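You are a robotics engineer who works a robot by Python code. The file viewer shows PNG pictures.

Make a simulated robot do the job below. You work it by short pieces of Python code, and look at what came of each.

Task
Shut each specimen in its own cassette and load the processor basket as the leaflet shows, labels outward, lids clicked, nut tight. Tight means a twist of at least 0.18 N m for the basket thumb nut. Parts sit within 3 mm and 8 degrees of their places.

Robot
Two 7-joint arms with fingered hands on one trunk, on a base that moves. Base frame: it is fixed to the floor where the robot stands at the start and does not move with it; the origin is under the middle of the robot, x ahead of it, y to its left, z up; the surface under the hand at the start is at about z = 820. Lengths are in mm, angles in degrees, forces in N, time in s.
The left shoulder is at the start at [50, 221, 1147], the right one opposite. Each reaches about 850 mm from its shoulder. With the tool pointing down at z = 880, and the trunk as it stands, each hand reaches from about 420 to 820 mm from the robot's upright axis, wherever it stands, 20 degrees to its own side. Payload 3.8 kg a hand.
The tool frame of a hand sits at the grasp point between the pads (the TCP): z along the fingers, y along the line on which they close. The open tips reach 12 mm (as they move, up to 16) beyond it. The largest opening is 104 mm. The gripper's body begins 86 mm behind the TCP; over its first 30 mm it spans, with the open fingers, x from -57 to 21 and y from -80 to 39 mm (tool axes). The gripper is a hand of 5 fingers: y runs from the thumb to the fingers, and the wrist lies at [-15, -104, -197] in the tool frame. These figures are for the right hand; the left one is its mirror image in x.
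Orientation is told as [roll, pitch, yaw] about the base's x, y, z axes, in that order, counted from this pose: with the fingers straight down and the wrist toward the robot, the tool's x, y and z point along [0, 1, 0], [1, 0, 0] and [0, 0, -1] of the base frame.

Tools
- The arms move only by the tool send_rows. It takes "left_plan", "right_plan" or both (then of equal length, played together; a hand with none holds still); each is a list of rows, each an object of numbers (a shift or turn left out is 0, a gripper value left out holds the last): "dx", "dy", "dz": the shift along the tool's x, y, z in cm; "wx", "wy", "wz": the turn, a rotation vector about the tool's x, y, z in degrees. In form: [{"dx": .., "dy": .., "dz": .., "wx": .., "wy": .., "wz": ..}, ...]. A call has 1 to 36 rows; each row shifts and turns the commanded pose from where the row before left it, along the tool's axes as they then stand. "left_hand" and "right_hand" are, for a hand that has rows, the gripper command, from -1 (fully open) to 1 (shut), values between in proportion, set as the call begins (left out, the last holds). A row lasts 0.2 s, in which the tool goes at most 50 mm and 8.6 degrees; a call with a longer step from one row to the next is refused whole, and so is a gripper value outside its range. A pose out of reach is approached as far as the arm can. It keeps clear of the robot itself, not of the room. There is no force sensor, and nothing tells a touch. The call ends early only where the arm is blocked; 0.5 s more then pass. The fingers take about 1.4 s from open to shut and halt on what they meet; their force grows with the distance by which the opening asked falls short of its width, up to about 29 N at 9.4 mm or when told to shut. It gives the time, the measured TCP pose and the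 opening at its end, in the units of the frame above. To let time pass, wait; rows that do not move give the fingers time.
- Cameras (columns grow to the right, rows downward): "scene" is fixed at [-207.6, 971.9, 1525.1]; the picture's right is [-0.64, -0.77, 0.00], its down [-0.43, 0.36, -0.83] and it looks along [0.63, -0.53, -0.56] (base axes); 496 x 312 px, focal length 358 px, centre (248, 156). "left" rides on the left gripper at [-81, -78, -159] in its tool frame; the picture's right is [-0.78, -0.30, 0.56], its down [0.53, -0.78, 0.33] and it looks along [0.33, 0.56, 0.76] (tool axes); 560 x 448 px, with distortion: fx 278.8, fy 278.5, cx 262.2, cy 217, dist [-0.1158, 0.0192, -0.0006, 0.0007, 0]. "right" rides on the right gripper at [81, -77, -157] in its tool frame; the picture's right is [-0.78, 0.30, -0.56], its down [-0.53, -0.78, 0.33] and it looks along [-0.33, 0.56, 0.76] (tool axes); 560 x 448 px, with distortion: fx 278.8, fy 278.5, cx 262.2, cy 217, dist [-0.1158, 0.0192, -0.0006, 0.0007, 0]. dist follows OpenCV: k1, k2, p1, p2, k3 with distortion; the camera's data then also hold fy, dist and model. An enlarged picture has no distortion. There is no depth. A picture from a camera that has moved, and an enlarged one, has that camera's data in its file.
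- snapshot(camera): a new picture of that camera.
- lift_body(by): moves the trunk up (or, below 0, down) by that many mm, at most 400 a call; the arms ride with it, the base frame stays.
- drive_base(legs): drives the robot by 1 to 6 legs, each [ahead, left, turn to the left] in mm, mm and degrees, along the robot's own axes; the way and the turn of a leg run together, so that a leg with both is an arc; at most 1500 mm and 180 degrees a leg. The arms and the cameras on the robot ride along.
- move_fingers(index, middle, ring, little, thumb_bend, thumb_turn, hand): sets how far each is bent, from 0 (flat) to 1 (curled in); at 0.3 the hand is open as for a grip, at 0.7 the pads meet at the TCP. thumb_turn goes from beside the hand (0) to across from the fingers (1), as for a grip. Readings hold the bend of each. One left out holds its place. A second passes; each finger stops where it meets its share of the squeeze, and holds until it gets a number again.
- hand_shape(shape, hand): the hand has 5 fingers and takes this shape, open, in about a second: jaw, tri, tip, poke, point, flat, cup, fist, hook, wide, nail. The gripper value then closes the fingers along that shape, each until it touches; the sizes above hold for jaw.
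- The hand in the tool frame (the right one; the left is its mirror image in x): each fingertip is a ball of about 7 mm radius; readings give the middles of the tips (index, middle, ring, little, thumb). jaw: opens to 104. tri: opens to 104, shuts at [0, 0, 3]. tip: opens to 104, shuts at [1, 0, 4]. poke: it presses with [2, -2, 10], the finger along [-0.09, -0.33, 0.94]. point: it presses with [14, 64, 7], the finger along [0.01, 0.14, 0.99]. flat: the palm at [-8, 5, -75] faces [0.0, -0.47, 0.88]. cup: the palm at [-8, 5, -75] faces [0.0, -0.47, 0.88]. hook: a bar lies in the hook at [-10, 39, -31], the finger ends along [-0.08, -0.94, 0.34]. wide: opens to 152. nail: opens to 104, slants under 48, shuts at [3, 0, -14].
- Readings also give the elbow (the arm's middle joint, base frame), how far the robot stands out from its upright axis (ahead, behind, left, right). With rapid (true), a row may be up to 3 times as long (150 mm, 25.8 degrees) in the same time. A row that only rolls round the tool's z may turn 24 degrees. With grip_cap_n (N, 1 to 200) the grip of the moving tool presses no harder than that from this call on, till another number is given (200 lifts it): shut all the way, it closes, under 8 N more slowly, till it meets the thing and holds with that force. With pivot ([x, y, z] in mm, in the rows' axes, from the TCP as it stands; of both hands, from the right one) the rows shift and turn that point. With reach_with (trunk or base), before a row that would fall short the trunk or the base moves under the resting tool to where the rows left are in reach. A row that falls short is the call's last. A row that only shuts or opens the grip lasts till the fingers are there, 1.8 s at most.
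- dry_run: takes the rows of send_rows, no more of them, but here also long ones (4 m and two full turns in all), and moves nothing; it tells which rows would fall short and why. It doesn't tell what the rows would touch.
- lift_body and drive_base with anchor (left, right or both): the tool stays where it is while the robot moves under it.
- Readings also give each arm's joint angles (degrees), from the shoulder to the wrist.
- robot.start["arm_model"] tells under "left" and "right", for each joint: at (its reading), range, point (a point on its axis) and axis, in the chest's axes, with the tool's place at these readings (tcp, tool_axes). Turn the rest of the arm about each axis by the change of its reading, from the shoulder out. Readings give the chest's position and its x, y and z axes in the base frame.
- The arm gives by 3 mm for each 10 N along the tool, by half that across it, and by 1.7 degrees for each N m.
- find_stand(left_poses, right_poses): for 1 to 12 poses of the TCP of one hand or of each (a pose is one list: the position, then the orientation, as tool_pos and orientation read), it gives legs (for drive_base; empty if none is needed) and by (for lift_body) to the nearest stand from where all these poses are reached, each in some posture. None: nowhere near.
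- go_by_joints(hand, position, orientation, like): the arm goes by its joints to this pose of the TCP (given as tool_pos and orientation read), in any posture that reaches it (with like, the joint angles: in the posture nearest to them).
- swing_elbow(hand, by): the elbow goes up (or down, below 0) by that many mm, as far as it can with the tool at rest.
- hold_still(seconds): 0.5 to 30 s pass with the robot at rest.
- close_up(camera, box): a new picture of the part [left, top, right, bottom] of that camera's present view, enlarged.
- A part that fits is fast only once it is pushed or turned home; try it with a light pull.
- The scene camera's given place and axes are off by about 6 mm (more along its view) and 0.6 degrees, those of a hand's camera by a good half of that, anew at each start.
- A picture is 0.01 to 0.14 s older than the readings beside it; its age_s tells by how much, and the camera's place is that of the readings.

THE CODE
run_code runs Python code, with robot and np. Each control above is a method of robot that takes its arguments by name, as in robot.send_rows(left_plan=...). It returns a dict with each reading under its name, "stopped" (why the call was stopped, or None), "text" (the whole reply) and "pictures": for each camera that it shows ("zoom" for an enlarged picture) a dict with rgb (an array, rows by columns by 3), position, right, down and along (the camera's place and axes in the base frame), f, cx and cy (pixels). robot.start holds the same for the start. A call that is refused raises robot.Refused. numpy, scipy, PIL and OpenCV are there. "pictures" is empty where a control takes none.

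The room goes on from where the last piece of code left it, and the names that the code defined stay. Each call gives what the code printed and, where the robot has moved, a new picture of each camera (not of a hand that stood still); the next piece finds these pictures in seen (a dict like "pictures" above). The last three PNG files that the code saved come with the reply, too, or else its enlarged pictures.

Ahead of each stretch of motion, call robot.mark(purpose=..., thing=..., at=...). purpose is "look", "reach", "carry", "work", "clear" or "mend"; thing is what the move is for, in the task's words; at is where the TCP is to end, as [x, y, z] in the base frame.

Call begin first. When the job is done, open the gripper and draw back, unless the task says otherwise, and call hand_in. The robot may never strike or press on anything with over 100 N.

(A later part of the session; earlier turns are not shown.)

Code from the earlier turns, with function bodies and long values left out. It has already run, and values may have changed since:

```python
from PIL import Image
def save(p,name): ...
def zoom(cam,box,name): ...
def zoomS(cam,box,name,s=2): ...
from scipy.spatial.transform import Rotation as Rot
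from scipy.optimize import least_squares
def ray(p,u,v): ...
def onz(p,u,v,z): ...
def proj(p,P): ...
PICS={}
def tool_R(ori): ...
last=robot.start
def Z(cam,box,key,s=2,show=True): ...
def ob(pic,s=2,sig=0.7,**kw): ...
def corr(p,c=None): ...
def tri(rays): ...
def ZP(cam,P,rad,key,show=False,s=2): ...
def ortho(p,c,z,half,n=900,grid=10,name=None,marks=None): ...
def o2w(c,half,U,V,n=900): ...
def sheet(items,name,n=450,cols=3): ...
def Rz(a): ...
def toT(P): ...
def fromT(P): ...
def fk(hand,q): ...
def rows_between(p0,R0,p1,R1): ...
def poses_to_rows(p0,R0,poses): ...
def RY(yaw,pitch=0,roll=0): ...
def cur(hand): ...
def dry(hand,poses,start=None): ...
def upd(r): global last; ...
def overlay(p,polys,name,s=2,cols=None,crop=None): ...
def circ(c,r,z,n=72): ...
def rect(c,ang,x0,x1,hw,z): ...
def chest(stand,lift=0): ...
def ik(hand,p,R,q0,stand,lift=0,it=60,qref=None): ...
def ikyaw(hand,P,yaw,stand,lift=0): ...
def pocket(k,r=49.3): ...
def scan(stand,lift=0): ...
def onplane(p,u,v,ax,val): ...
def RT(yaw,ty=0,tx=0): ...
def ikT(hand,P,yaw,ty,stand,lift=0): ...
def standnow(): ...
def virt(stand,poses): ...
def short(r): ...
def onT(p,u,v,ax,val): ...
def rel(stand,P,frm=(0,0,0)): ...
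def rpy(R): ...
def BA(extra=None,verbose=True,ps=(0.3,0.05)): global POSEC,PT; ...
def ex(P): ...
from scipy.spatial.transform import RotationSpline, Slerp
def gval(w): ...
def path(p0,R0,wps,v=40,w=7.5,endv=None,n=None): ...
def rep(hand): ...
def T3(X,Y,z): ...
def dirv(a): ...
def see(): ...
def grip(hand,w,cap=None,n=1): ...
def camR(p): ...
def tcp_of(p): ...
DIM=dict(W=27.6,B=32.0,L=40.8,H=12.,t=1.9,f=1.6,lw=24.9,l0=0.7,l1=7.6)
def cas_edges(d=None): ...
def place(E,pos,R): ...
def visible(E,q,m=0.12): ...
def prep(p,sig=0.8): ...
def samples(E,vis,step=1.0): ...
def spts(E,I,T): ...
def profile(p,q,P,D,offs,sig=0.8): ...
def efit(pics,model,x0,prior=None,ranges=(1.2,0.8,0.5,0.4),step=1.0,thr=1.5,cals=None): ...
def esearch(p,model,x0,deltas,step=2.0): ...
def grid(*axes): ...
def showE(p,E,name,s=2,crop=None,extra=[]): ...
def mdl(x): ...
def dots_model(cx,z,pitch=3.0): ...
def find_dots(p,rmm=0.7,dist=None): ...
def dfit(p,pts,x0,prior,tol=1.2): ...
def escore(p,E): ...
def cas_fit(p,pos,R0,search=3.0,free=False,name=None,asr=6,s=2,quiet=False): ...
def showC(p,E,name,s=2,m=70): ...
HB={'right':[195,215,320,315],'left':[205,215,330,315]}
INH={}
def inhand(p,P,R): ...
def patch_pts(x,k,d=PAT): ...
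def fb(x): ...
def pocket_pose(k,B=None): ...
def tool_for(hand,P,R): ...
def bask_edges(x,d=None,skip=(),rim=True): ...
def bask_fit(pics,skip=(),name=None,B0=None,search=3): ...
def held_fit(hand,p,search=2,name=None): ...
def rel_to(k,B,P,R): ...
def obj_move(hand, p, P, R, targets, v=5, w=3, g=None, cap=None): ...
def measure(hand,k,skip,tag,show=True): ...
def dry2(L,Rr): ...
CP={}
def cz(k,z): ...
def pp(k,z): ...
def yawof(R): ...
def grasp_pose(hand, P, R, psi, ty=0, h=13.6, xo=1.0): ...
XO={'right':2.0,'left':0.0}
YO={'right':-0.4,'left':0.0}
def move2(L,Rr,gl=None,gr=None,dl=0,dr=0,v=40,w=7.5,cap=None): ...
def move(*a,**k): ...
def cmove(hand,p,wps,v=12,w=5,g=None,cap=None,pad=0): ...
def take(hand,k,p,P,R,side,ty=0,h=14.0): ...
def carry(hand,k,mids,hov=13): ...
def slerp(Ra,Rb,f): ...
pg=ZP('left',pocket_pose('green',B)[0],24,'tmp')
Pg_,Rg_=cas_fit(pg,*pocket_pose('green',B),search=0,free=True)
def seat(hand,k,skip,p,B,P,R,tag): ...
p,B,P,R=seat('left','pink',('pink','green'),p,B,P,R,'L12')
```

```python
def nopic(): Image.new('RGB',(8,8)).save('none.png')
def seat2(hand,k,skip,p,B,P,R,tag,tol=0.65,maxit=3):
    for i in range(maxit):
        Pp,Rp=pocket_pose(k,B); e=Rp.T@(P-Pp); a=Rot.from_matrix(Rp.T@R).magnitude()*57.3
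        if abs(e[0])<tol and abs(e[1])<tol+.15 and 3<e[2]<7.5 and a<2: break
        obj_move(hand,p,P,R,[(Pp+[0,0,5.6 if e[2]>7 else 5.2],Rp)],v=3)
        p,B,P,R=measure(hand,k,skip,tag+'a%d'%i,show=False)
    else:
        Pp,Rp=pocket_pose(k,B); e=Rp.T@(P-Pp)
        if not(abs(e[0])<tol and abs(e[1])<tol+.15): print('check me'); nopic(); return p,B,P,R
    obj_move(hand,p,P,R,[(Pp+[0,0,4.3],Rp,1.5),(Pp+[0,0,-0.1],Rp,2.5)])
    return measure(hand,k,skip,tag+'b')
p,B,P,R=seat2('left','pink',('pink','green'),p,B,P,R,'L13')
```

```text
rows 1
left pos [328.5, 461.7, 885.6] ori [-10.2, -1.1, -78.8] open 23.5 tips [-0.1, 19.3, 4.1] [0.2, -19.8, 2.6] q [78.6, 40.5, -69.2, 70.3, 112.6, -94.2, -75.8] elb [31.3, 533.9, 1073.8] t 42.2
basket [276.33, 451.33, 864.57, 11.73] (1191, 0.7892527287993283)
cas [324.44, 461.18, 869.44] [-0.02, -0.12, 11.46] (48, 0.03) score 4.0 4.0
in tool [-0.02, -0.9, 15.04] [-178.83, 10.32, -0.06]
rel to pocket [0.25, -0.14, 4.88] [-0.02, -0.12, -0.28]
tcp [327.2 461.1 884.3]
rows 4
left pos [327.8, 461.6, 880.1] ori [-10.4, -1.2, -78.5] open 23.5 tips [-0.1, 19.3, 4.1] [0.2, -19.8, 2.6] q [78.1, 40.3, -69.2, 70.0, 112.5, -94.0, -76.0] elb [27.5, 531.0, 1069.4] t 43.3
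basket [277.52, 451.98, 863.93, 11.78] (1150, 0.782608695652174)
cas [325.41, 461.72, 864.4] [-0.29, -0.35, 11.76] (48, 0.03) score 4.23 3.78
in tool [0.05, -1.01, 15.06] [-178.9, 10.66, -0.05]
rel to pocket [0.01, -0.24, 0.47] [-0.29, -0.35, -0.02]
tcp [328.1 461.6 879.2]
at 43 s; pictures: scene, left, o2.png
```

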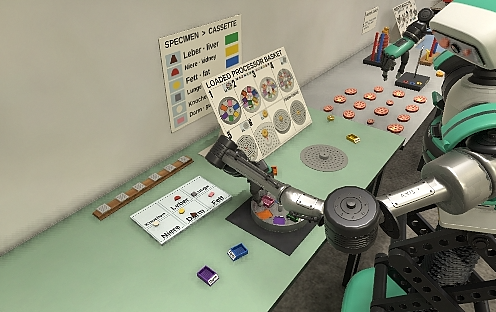

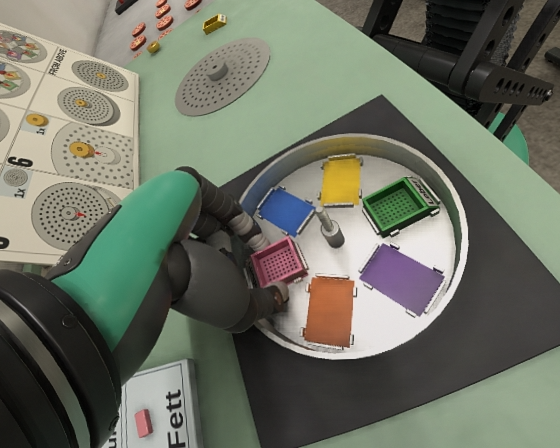

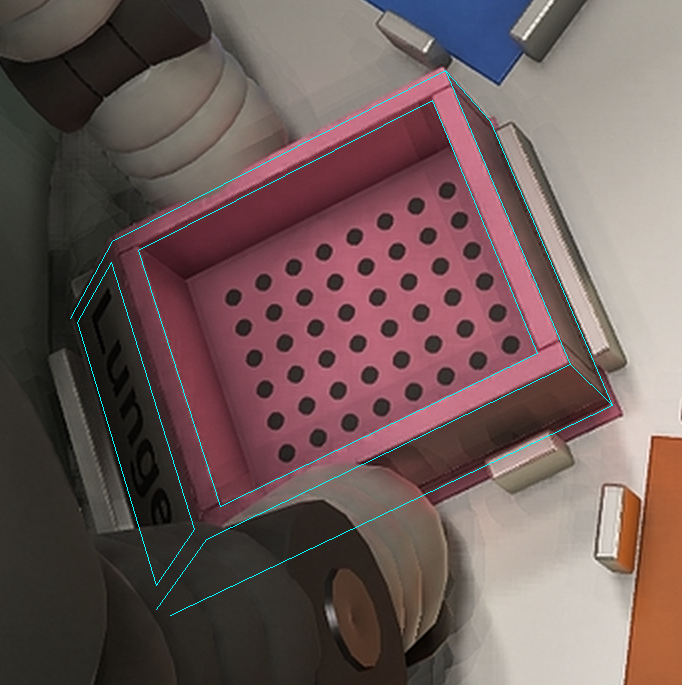

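```python
def held_fit(hand,p,search=0,name=None):
    tp,tR=tcp_of(p); t,Ro=INH[hand]; P0=tp+tR@t; R0=tR@Ro
    P=None
    if not search:
        Rf=lambda y:R0@Rz(y[3])@Rot.from_euler('xy',y[4:6],degrees=True).as_matrix()
        y,i2=dfit(p,lambda y:dots_model(-4.5,1.5)@Rf(y).T+y[:3],[*P0,0,0,0],[5]*6,tol=1.4)
        if i2[0]>=15 and i2[1]<0.3:
            P,R=y[:3],Rf(y); print('dots',i2,'edge score',round(escore(p,place(cas_edges(),P,R)),2))
            if name: showC(p,place(cas_edges(),P,R),name)
    if P is None: P,R=cas_fit(p,P0,R0,search=search or 2,free=True,name=name,asr=4)
    INH[hand]=inhand(p,P,R)
    print('in tool',np.round(INH[hand][0],2).tolist(),np.round(Rot.from_matrix(INH[hand][1]).as_euler('xyz',degrees=True),2).tolist()); return P,R
def to_next(hand,kold,k,side,mids,ty=0):
    p0,R0=cur(hand); robot.mark(purpose='clear',thing=kold+' cassette',at=[float(a) for a in p0+[0,0,60]])
    grip(hand,38)
    p0,R0=cur(hand); gp,gR=grasp_pose(hand,*CP[k],yawof(CP[k][1])+side,ty)
    robot.mark(purpose='reach',thing=k+' cassette',at=[float(a) for a in gp])
    move(hand,[(p0+[0,0,22],R0,15),(p0+[0,0,60],R0)]+mids(p0,R0,gp,gR)+[(gp+[0,0,24],gR,25)],g=gval(42))
    upd(robot.snapshot(camera=hand)); p=Z(hand,HB[hand],'pre_'+k,show=False); return (p,)+cas_fit(p,*CP[k],search=4,name='o1.png')
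p,P,R=to_next('left','pink','yellow',90,lambda p0,R0,p1,R1:[(p1+[-3,70,65],R1)])
```

```text
left pos [327.7, 461.6, 880.1] ori [-10.3, -1.2, -78.5] open 40.2 tips [-0.4, 26.1, 3.9] [0.3, -30.0, 3.0] q [78.1, 40.4, -69.2, 70.1, 112.5, -94.0, -75.9] elb [27.5, 531.0, 1069.4] t 44.8
rows 19 err [0.6, 0.46, -1.3] [0.21, 0.08, 0.11]
left pos [374.4, -6.9, 892.4] ori [-0.1, 0.2, -94.3] open 42.1 tips [-0.2, 27.7, 4.9] [0.3, -29.1, 2.9] q [86.9, -8.2, -87.8, 77.5, 103.0, -63.2, -44.1] elb [189.4, 348.5, 1088.8] t 49.1
cas [375.4, -7.5, 857.22] [0.0, 0.01, 175.63] (45, 0.33) score 4.51 4.04
at 49 s; pictures: scene, left, o1.png
```

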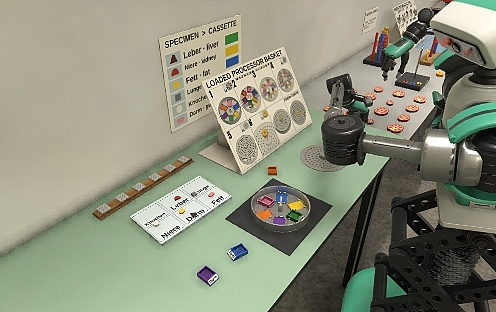

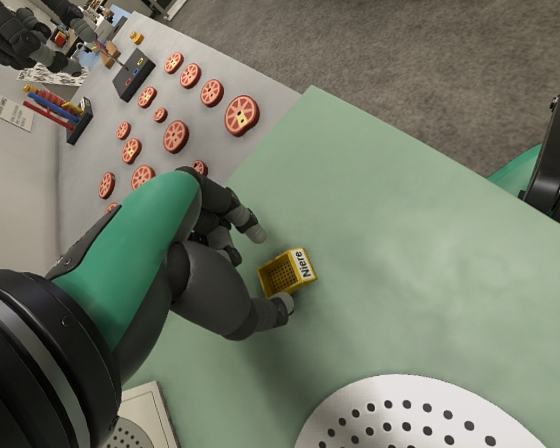

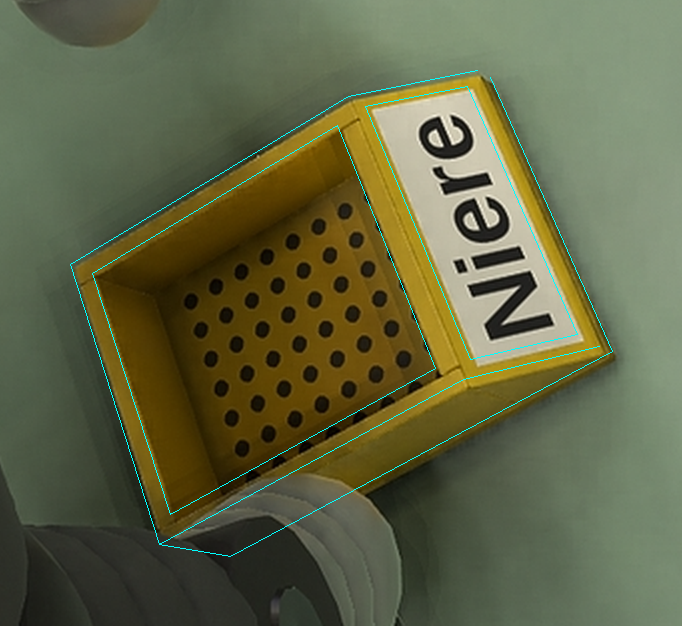

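```python
def dfit(p,pts,x0,prior,tol=1.2,rmm=0.7):
    q=corr(p); x=np.array(x0,float); x0=x.copy(); P=pts(x); dist=(P.mean(0)-q['position'])@q['along']; s=q['f']/dist
    key='_dots%.1f'%(s*rmm)
    if key not in p: p[key]=find_dots(p,rmm=rmm,dist=dist)
    D=p[key]
    if len(D)<6: return x,(0,9)
    for tl in(tol,0.6,0.3,None,None):
        uv=proj(q,pts(x)); dd=np.linalg.norm(uv[:,None]-D[None],axis=2); j=dd.argmin(1); dm=dd.min(1)
        ok=dm<(tl*s if tl else max(0.12,2.2*np.median(dm[ok])))
        if ok.sum()<6: return x,(int(ok.sum()),9)
        r=least_squares(lambda x:np.concatenate([((proj(q,pts(x)[ok])-D[j[ok]])/0.1).ravel(),(x-x0)/np.array(prior)]),x,loss='soft_l1'); x=r.x
    return x,(int(ok.sum()),round(float(np.std(r.fun[:2*ok.sum()])*0.1),2))
P,R=cas_fit(p,P,R,search=0)
YO['left']=-1.0
p,P,R=take('left','yellow',p,P,R,90,h=14.3)
assert 20<last['left_opening']<31
carry('left','yellow',lambda p0,R0,p1,R1:[(p0+[-10,40,65],slerp(R0,R1,.1)),((310,270,950),slerp(R0,R1,.7))],hov=10)
p,B,P,R=measure('left','yellow',('pink','green','yellow'),'L14',show=2)
```

```text
cas [375.36, -7.45, 857.33] [0.03, 0.01, 175.6] (38, 0.06) score 4.52 4.06
rows 4
left pos [374.2, -5.6, 872.5] ori [-0.1, 0.1, -94.3] open 42.1 tips [-0.2, 27.7, 4.9] [0.3, -29.1, 2.9] q [84.8, -8.0, -89.1, 77.0, 101.8, -62.0, -45.3] elb [187.0, 348.9, 1080.7] t 50.2
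left pos [374.4, -5.3, 872.9] ori [-0.1, 0.1, -94.3] open 20.2 tips [-0.8, 16.8, 4.0] [-0.3, -20.8, 2.5] q [84.8, -7.9, -89.0, 77.0, 101.8, -62.0, -45.3] elb [187.0, 348.9, 1080.7] t 51.9
expected [ 0.3 -1.  14.3]
cas [375.13, -4.94, 855.93] [-0.15, -0.14, 174.75] (38, 0.03) score 3.91 3.72
in tool [0.26, -1.47, 15.14] [179.73, -0.03, -178.84]
rows 17 err [0.49, -2.91, -1.95] [-0.11, 0.21, -0.04]
left pos [264.2, 401.0, 887.6] ori [-0.2, -0.1, -17.2] open 21.1 tips [-0.3, 15.3, 3.5] [-1.2, -21.5, 3.1] q [86.9, 75.4, -89.7, 129.9, 74.4, -47.1, 11.3] elb [-136.5, 564.7, 1126.3] t 55.7
basket [275.88, 451.82, 864.0, 11.82] (1188, 0.7533670033670034)
dots (34, 0.03) edge score 3.52
in tool [0.55, -1.59, 14.94] [-179.82, -0.06, -179.67]
rel to pocket [1.55, 2.33, 8.45] [0.38, -0.24, 0.79]
tcp [263.7 402.3 887.4]
at 56 s; pictures: scene, left, o1.png, o2.png
```

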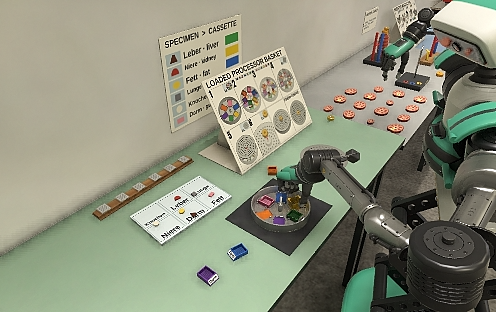

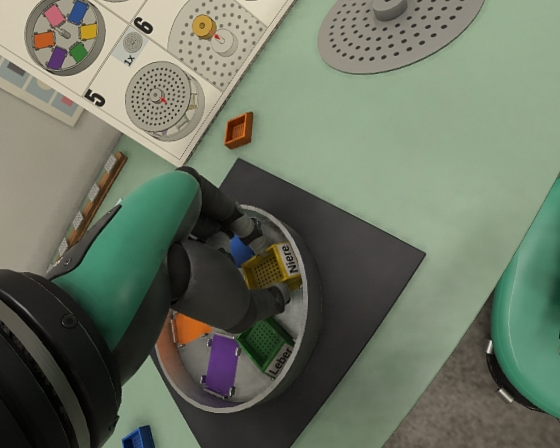

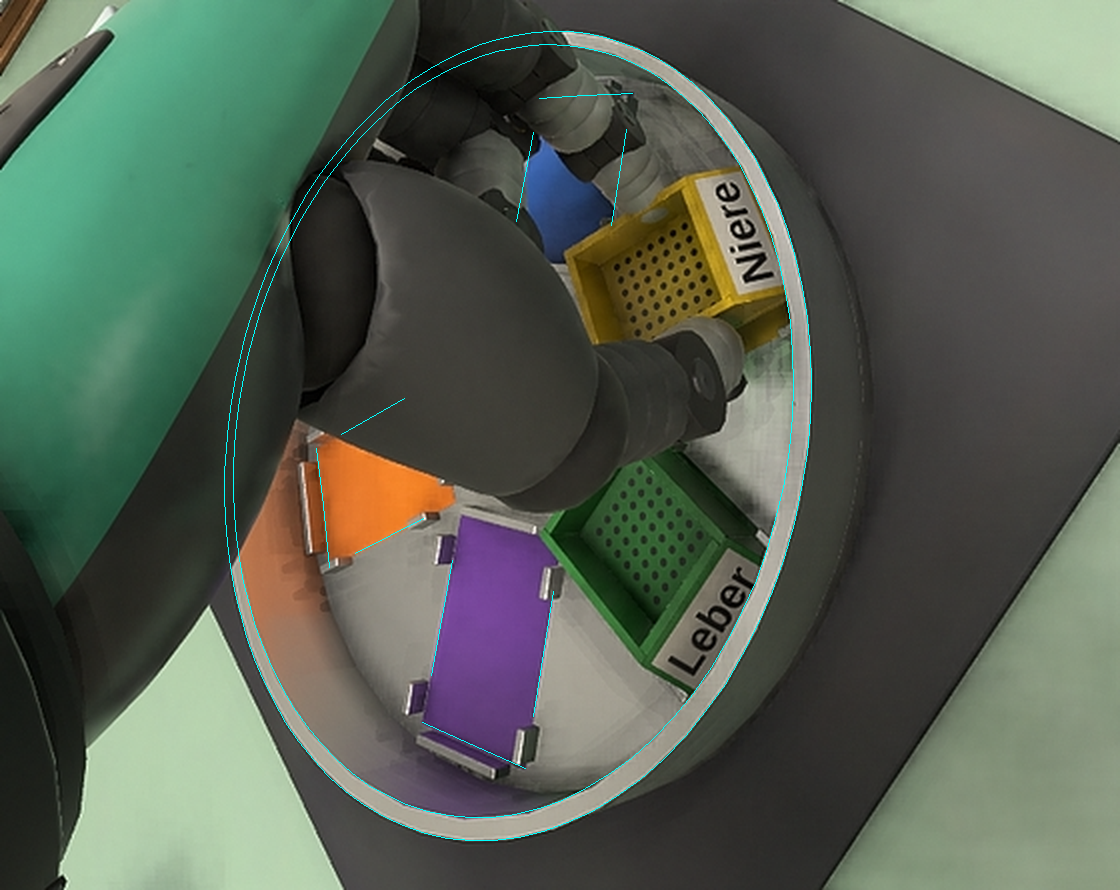

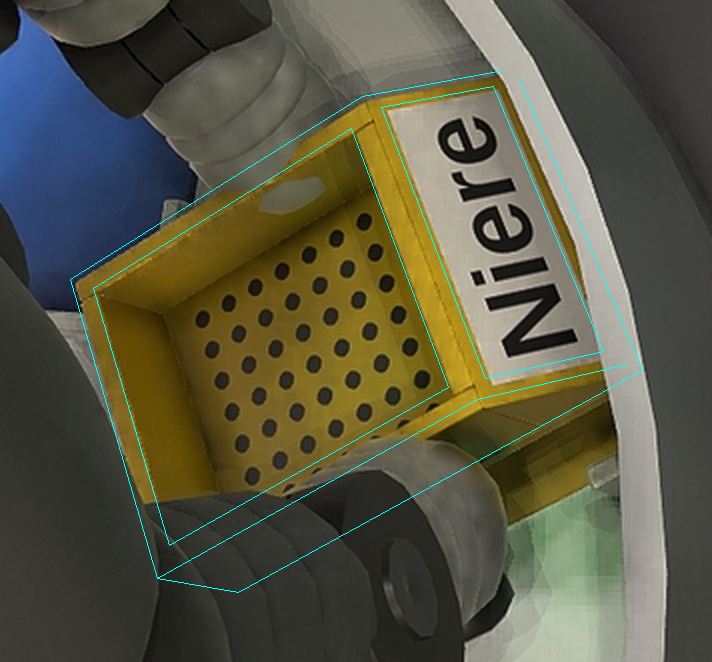

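```python
views=[]
for k,P0,R0 in [('L10p',[488.22,0.28,856.02],Rz(99.42)),('pre_yellow',[375.36,-7.45,857.33],Rz(175.6)),('R3g',[611.56,-1.43,856.62],Rz(197.86)),('R4a',[489.3,.54,856.82],Rz(99.28)),('R2a',[488.86,.97,856.78],Rz(99.34)),('tmp',[229.34,441.29,864.27],Rz(-168.65)),('L2or',[425.35,340.44,857.15],Rz(-41.75)),('L14h',P,R),('R6g',[618.82,-30.43,857.15],Rz(-164.47))]:
    Rf=lambda y:R0@Rz(y[3])@Rot.from_euler('xy',y[4:6],degrees=True).as_matrix()
    y,i=dfit(PICS[k],lambda y:dots_model(-4.5,1.5)@Rf(y).T+y[:3],[*P0,0,0,0],[5,5,5,5,.2,.2]); views.append((PICS[k],y[:3],Rf(y)))
KS=['W','B','L','H','t','f','lw','l0','l1']
def mm(x):
    d=dict(DIM); d.update(dict(zip(KS,x[3:]))); E=cas_edges(d)
    return {i:place(E,v[1]+v[2]@x[:3],v[2]) for i,v in enumerate(views)}
x,info=efit([v[0] for v in views],mm,[0,-.45,0]+[DIM[k] for k in KS],prior=[.5]*12,ranges=(.6,.4,.3,.3)); print(np.round(x,2).tolist(),info)
showC(views[7][0],mm(x)[7],'o1.png'); showC(views[0][0],mm(x)[0],'o2.png'); showC(views[2][0],mm(x)[2],'o3.png')
```

```text
[0.01, -0.5, -0.36, 27.83, 31.88, 40.85, 11.72, 1.9, 3.08, 25.02, 0.99, 8.19] (2985, 0.8063651591289782)
at 56 s; pictures: o1.png, o2.png, o3.png
```

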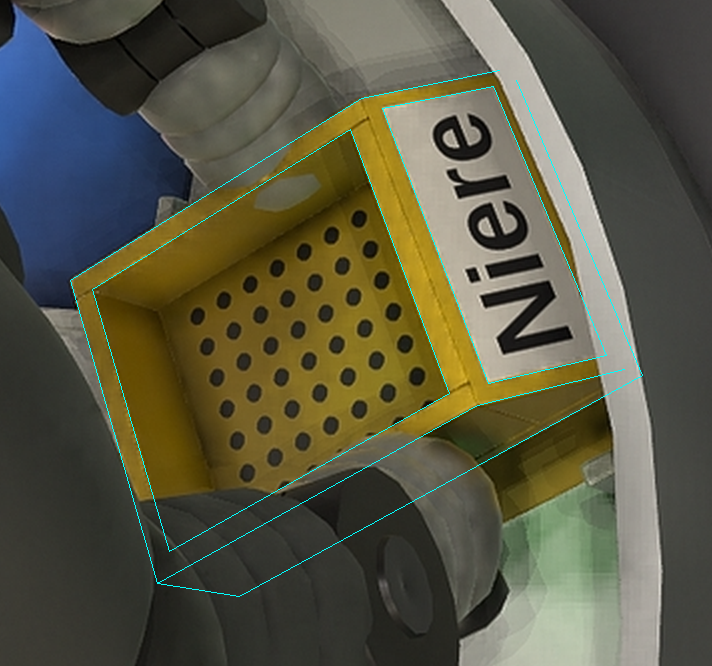

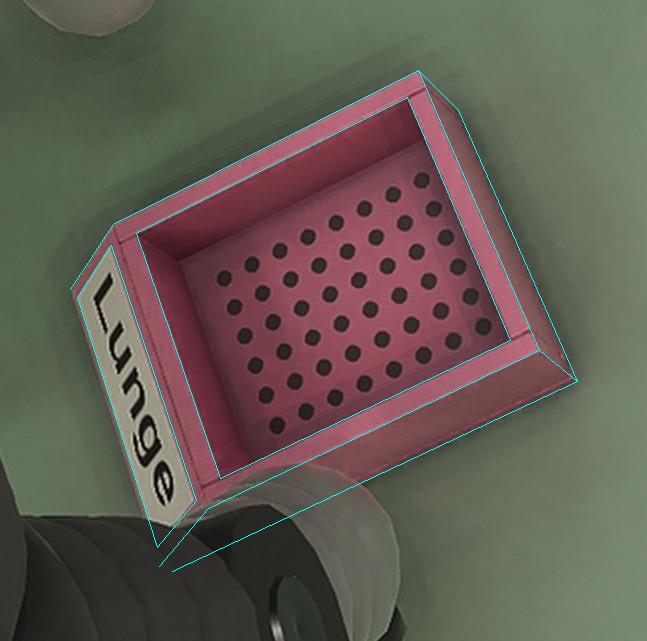

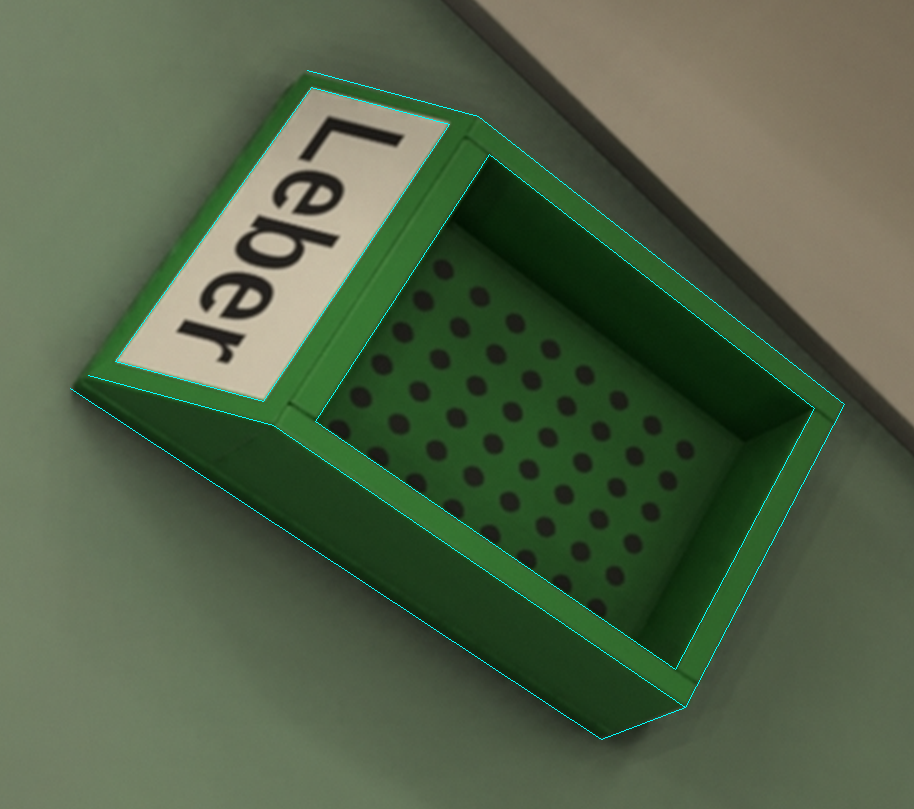

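```python
DIM.update(dict(zip(KS,x[3:])))
def dots_model(cx,z,pitch=3.0):
    return np.array([(cx+(i-3.5)*pitch,(j-3)*pitch+0.5,z+0.36) for i in range(8) for j in range(7)])
P,R=held_fit('left',p); rel_to('yellow',B,P,R)
robot.mark(purpose='carry',thing='yellow cassette',at=[262.,404.,879.])
p,B,P,R=seat2('left','yellow',('pink','green','yellow'),p,B,P,R,'L15',tol=0.5)
```

```text
dots (34, 0.03) edge score 4.07
in tool [0.55, -2.09, 15.3] [-179.82, -0.06, -179.67]
rel to pocket [1.56, 1.83, 8.09] [0.38, -0.24, 0.79]
rows 2
left pos [264.0, 404.4, 886.4] ori [0.4, 0.2, -18.0] open 20.5 tips [-0.8, 17.2, 4.1] [-1.2, -21.5, 3.1] q [86.8, 75.5, -89.8, 129.8, 74.4, -47.2, 10.0] elb [-134.9, 561.7, 1125.0] t 56.4
basket [276.88, 451.78, 863.49, 11.66] (1178, 0.7487266553480475)
dots (31, 0.04) edge score 4.36
in tool [0.44, -1.8, 15.48] [179.95, -0.05, 179.3]
rel to pocket [-0.31, 0.52, 6.03] [-0.06, 0.51, 1.07]
tcp [263.6 404.4 885. ]
rows 4
left pos [263.9, 404.8, 881.7] ori [-0.2, -0.2, -19.0] open 20.2 tips [-0.8, 17.2, 4.1] [-1.2, -21.5, 3.1] q [86.0, 75.5, -90.1, 128.9, 75.6, -45.8, 7.6] elb [-136.0, 565.3, 1127.6] t 57.5
basket [276.96, 451.48, 864.38, 11.6] (1178, 0.7011884550084889)
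dots (29, 0.04) edge score 3.87
in tool [0.44, -1.74, 15.53] [179.93, -0.09, 179.16]
rel to pocket [-0.19, 0.66, 0.06] [0.26, -0.02, 0.23]
tcp [263.6 404.2 880. ]
at 58 s; pictures: scene, left, o2.png
```

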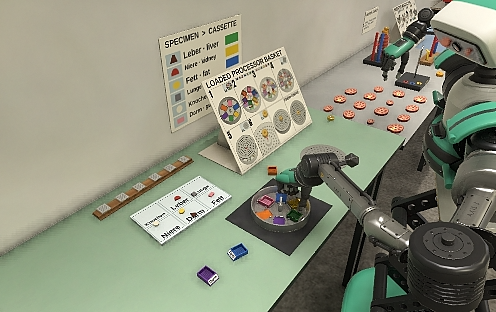

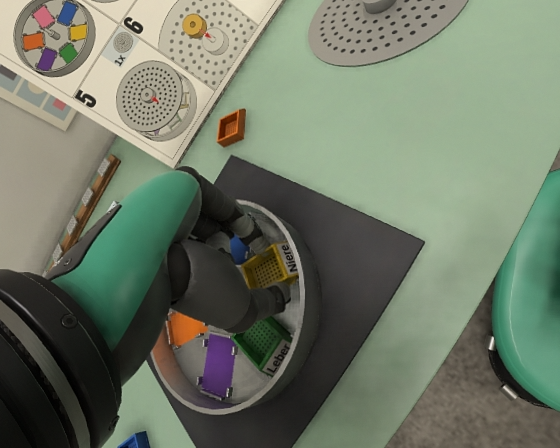

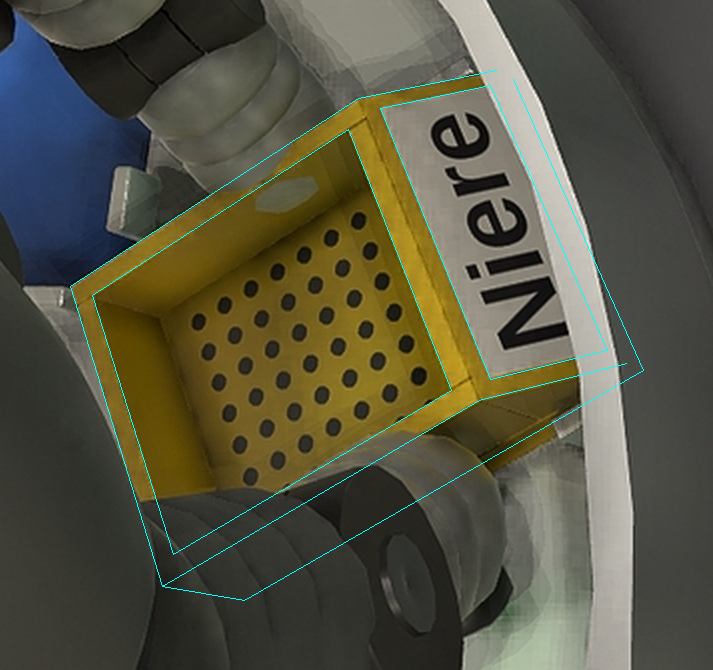

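```python
p,P,R=to_next('left','yellow','orange',-90,lambda p0,R0,p1,R1:[((340,372,950),RT(-80,8)),(p1+[-8,4,55],R1)],ty=12)
Z('scene',[200,70,366,200],'z1')
```

```text
left pos [263.9, 404.9, 881.7] ori [-0.2, -0.2, -19.0] open 36.2 tips [-0.1, 27.0, 5.0] [-0.5, -27.1, 3.0] q [86.0, 75.5, -90.1, 128.9, 75.6, -45.8, 7.6] elb [-136.0, 565.3, 1127.6] t 59.0
rows 20 err [0.48, -1.72, -3.31] [-0.24, 0.48, -0.25]
left pos [425.8, 337.4, 891.5] ori [11.8, -0.5, -132.0] open 38.8 tips [-0.3, 27.3, 4.8] [-0.4, -29.0, 3.2] q [89.3, 11.7, -82.7, 48.3, 116.9, -101.2, -126.1] elb [147.2, 443.1, 1104.4] t 63.6
cas [426.73, 338.98, 855.9] [-0.01, 0.0, -41.76] (31, 0.04) score 4.77 3.47
at 64 s; pictures: scene, left, o1.png, z1.png
```

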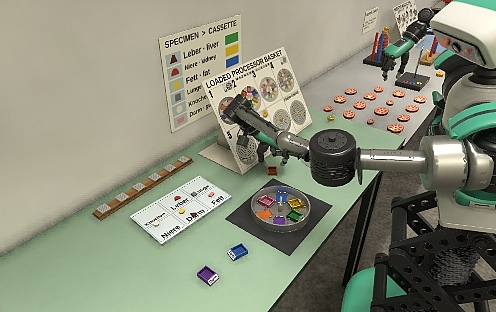

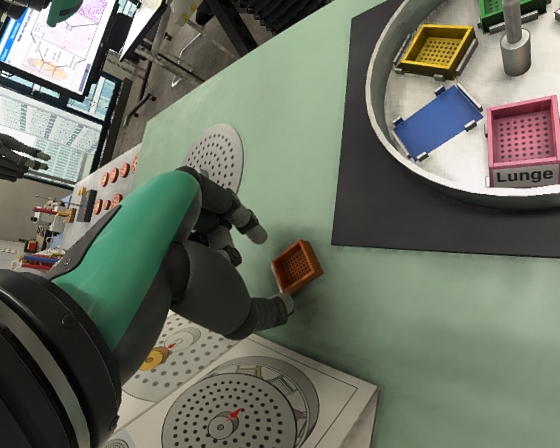

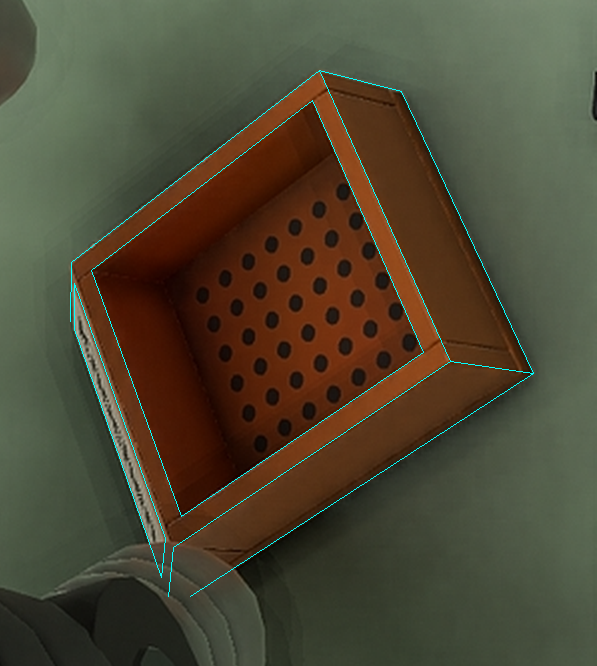

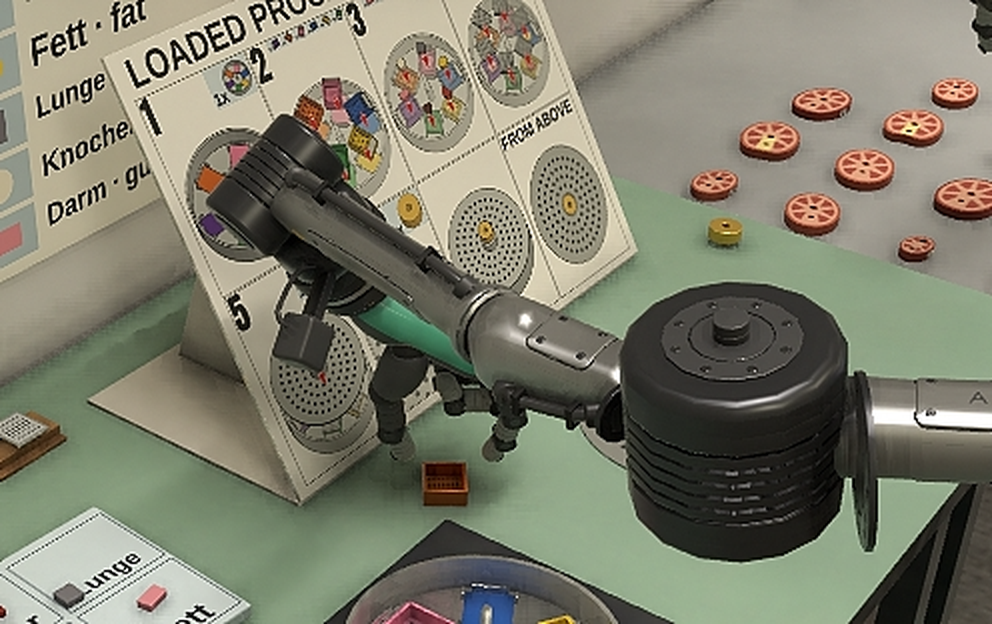

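```python
def tipgap(hand): t=last[hand+'_fingertips']; return np.linalg.norm(np.array(t[0])-t[4])
YO['left']=-1.4
p,P,R=take('left','orange',p,P,R,-90,ty=12,h=14.3)
assert 34<tipgap('left')<43
carry('left','orange',lambda p0,R0,p1,R1:[(p0+[-20,15,60],slerp(R0,R1,.15)),((335,450,948),slerp(R0,R1,.75))],hov=11)
p,B,P,R=measure('left','orange',('pink','green','yellow','orange'),'L16',show=2)
```

```text
rows 4
left pos [425.6, 338.2, 873.3] ori [12.2, 0.5, -132.0] open 38.9 tips [-0.3, 27.3, 4.8] [-0.4, -29.0, 3.2] q [88.4, 12.4, -85.1, 49.1, 117.2, -98.3, -127.6] elb [146.7, 447.4, 1100.5] t 64.6
left pos [425.3, 337.9, 873.0] ori [12.2, 0.4, -132.0] open 22.6 tips [0.4, 16.4, 3.9] [-0.2, -20.4, 2.8] q [88.4, 12.3, -85.0, 49.0, 117.2, -98.3, -127.6] elb [146.7, 447.4, 1100.5] t 66.1
expected [-3.8 -1.4 13.9]
cas [426.07, 338.13, 856.19] [0.88, 0.05, -42.25] (20, 0.03) score 4.25 3.36
in tool [-3.96, -1.27, 14.61] [-179.43, -12.27, 0.36]
rows 20 err [0.46, 0.38, -1.13] [0.08, 0.44, -0.04]
left pos [294.9, 498.1, 889.4] ori [12.2, -0.2, -18.0] open 22.9 tips [-0.1, 18.1, 3.3] [0.1, -20.7, 3.4] q [87.1, 75.1, -88.8, 119.7, 71.3, -45.5, -1.3] elb [-133.7, 561.8, 1130.1] t 70.6
basket [277.79, 452.39, 864.0, 11.56] (1147, 0.8352223190932868)
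dots (28, 0.06) edge score 4.39
in tool [-4.34, -1.54, 14.73] [179.7, -12.55, 0.01]
rel to pocket [-1.85, -0.66, 7.95] [-0.72, 0.35, 0.47]
tcp [295.  497.4 887.3]
at 71 s; pictures: scene, left, o1.png, o2.png
```

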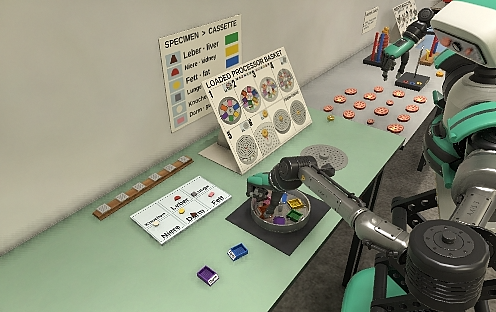

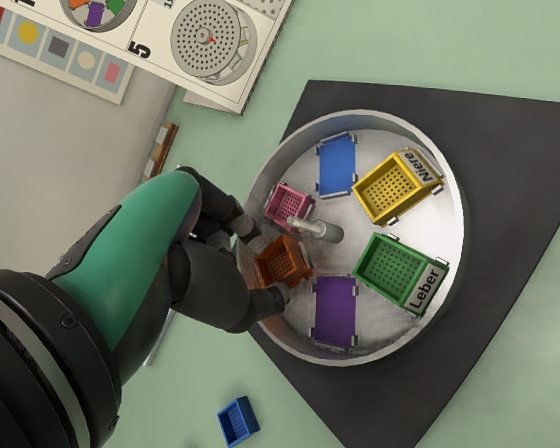

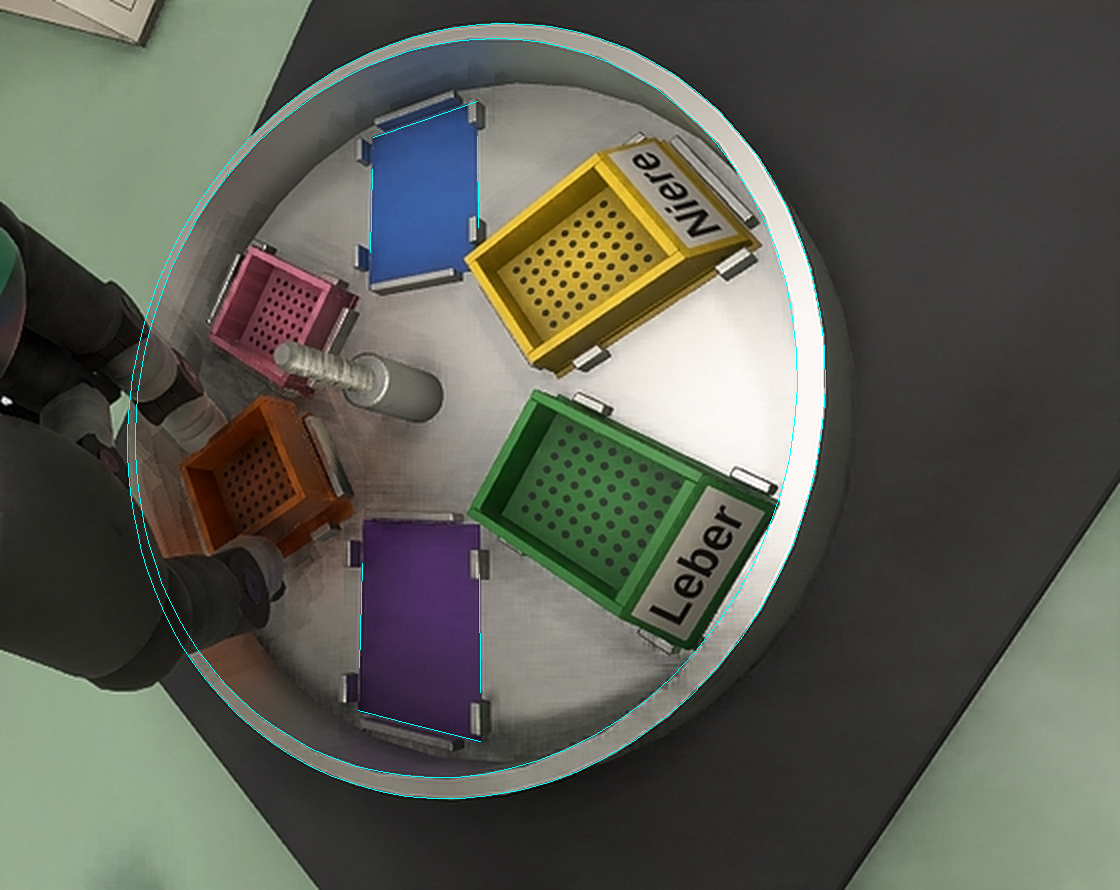

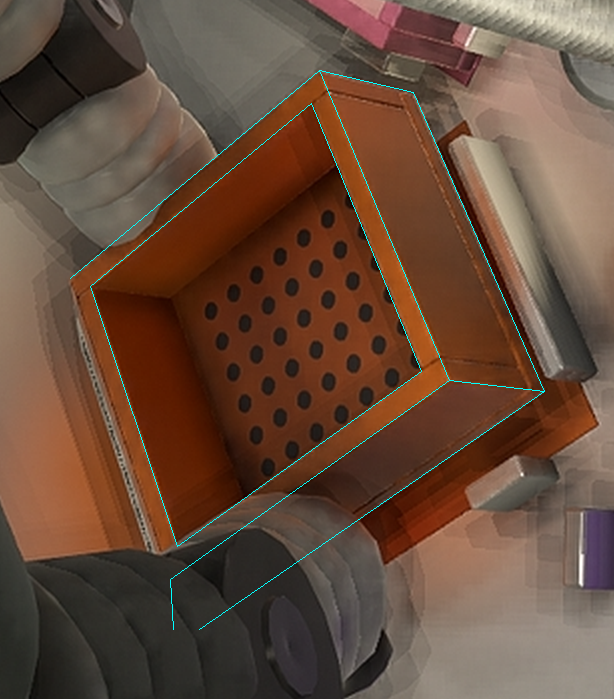

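```python
p,B,P,R=seat2('left','orange',('pink','green','yellow','orange'),p,B,P,R,'L17',tol=0.6)
```

```text
rows 1
left pos [293.9, 498.7, 886.6] ori [12.3, 0.2, -18.0] open 22.9 tips [-0.1, 18.1, 3.3] [0.1, -20.7, 3.4] q [87.0, 74.9, -88.9, 119.3, 71.1, -45.8, -1.6] elb [-133.9, 562.6, 1126.8] t 71.2
basket [276.6, 452.8, 863.29, 11.64] (1153, 0.821335646140503)
dots (25, 0.05) edge score 4.24
in tool [-4.36, -1.55, 14.69] [179.75, -12.6, -0.0]
rel to pocket [-0.14, 0.2, 5.56] [-0.2, 0.14, 0.39]
tcp [293.6 499.7 884.1]
rows 4
left pos [294.3, 500.2, 881.2] ori [12.4, 0.3, -18.6] open 22.9 tips [-0.1, 18.1, 3.3] [0.1, -20.7, 3.4] q [86.4, 74.7, -89.1, 118.9, 71.1, -45.1, -2.4] elb [-132.8, 563.0, 1124.9] t 72.2
basket [276.44, 453.15, 864.39, 11.63] (1108, 0.7806859205776173)
dots (25, 0.05) edge score 4.01
in tool [-4.36, -1.55, 14.69] [179.77, -12.59, -0.01]
rel to pocket [0.05, 0.26, 0.78] [-0.19, 0.07, -0.07]
tcp [293.4 500.2 880.4]
at 72 s; pictures: scene, left, o2.png
```

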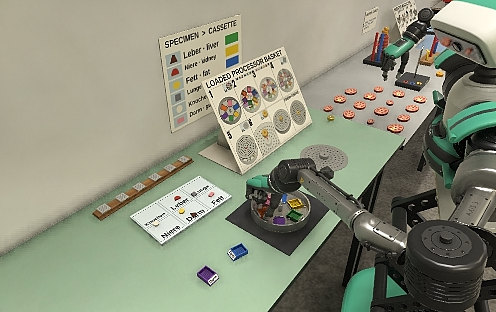

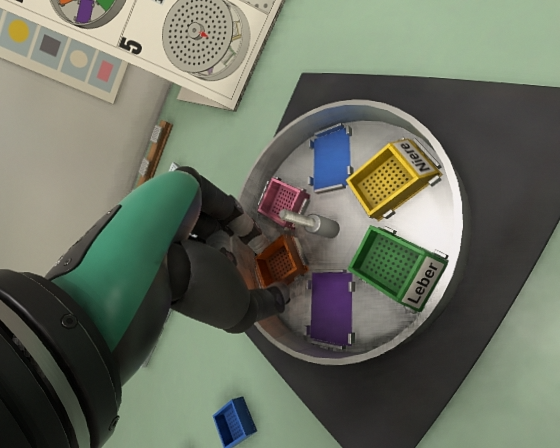

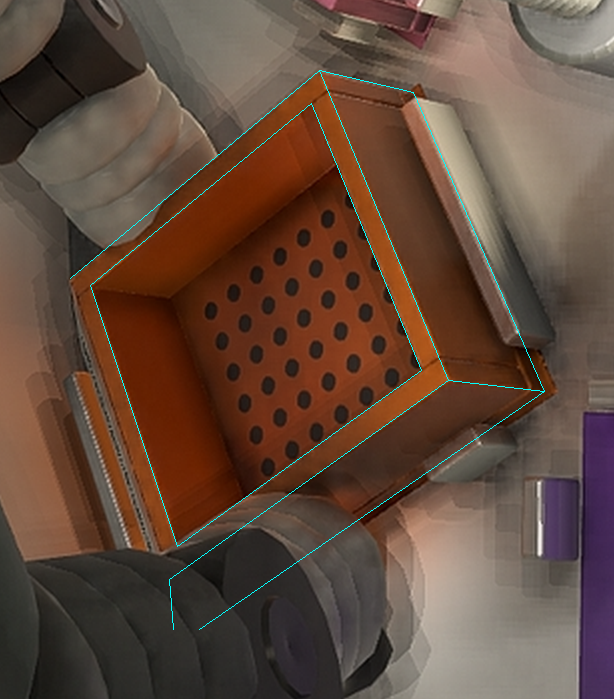

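```python
def release(hand,w,down=0.):
    R0=cur(hand)[1]; d=R0.T@np.array([0,0,-down])/10
    r=upd(robot.send_rows(**{hand+'_plan':[dict(dx=float(d[0]),dy=float(d[1]),dz=float(d[2]))]+[dict(dx=0.)]*4,hand+'_hand':gval(w)})) if down>0.3 else upd(robot.send_rows(**{hand+'_plan':[dict(dx=0.)],hand+'_hand':gval(w)}))
    rep(hand)
def to_next(hand,kold,k,side,mids,ty=0,down=0):
    p0,R0=cur(hand); robot.mark(purpose='clear',thing=kold+' cassette',at=[float(a) for a in p0+[0,0,60]])
    release(hand,38,down); assert tipgap(hand)>46
    p0,R0=cur(hand); gp,gR=grasp_pose(hand,*CP[k],yawof(CP[k][1])+side,ty)
    robot.mark(purpose='reach',thing=k+' cassette',at=[float(a) for a in gp])
    move(hand,[(p0+[0,0,22],R0,15),(p0+[0,0,58],R0)]+mids(p0,R0,gp,gR)+[(gp+[0,0,24],gR,25)],g=gval(42))
    upd(robot.snapshot(camera=hand)); p=Z(hand,HB[hand],'pre_'+k,show=False); return (p,)+cas_fit(p,*CP[k],search=4,name='o1.png')
p,P,R=to_next('left','orange','blue',-90,lambda p0,R0,p1,R1:[(p1+[12,-30,58],R1)],down=0.8)
```

```text
left pos [294.4, 500.2, 881.0] ori [12.4, 0.3, -18.6] open 36.9 tips [0.7, 26.2, 3.9] [-0.7, -26.8, 2.7] q [86.4, 74.7, -89.1, 118.9, 71.0, -45.0, -2.3] elb [-132.8, 563.0, 1124.9] t 74.2
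rows 9 err [0.83, -0.36, 0.5] [0.31, 0.07, 0.02]
left pos [244.8, 626.7, 894.9] ori [0.3, 0.1, -6.2] open 39.7 tips [-0.1, 28.0, 3.9] [-0.4, -28.9, 2.8] q [83.3, 81.9, -82.4, 99.3, 101.0, -48.6, -24.4] elb [-170.5, 555.0, 1129.4] t 76.4
cas [241.11, 626.81, 856.79] [-0.0, 0.0, 83.75] (39, 0.04) score 4.81 3.7
at 76 s; pictures: scene, left, o1.png
```

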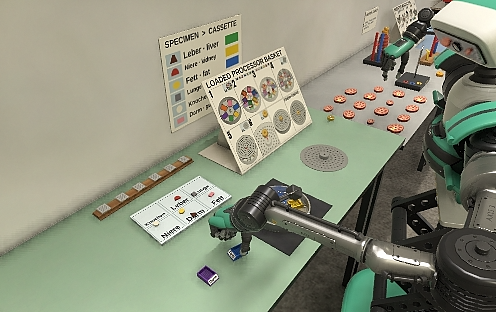

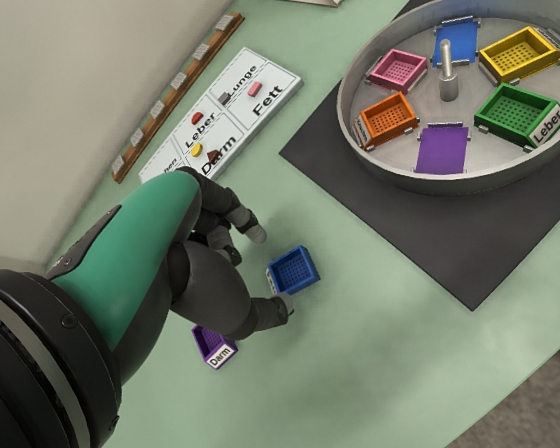

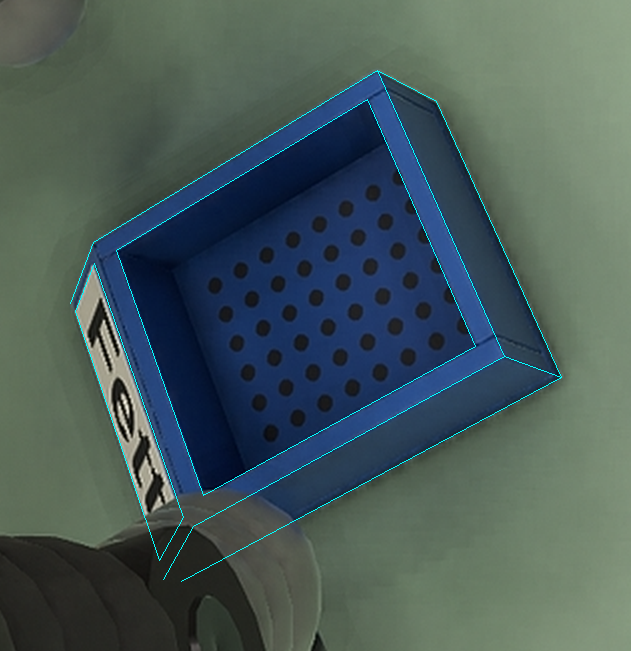

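```python
p,P,R=take('left','blue',p,P,R,-90,h=14.3)
assert 34<tipgap('left')<43
carry('left','blue',lambda p0,R0,p1,R1:[(p0+[8,-25,65],slerp(R0,R1,.15)),((295,460,950),slerp(R0,R1,.8))],hov=11)
p,B,P,R=measure('left','blue',('pink','green','yellow','orange','blue'),'L18',show=2)
```

```text
rows 4
left pos [243.3, 627.9, 872.9] ori [0.3, -0.1, -6.2] open 40.0 tips [-0.1, 28.0, 3.9] [-0.4, -28.9, 2.8] q [80.9, 81.8, -83.4, 98.9, 100.9, -45.5, -25.7] elb [-170.8, 553.2, 1129.7] t 77.5
left pos [243.0, 627.9, 872.7] ori [0.3, 0.0, -6.2] open 23.8 tips [0.4, 17.0, 4.3] [0.1, -20.2, 3.2] q [80.9, 81.8, -83.4, 98.9, 100.9, -45.5, -25.7] elb [-170.8, 553.2, 1129.7] t 79.0
expected [-1.7 -1.4 14.3]
cas [239.88, 627.21, 857.09] [-0.25, 0.4, 83.23] (41, 0.03) score 4.47 3.47
in tool [-0.81, -1.2, 14.82] [179.76, -0.77, 0.66]
rows 22 err [-1.77, -0.46, -0.22] [-0.4, 0.09, -0.34]
left pos [308.0, 412.7, 890.0] ori [1.0, -0.1, -138.0] open 23.7 tips [-0.2, 17.6, 4.4] [0.1, -20.2, 3.2] q [92.4, 33.6, -90.9, 76.1, 117.7, -105.0, -122.3] elb [70.5, 523.0, 1117.0] t 84.0
basket [280.11, 451.21, 865.29, 11.83] (850, 0.78)
dots (30, 0.04) edge score 4.21
in tool [-0.72, -1.08, 14.93] [-179.89, -0.59, 0.39]
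rel to pocket [0.05, -2.56, 9.9] [-0.1, -0.44, 0.01]
tcp [310.4 412.  890.1]
at 84 s; pictures: scene, left, o1.png, o2.png
```

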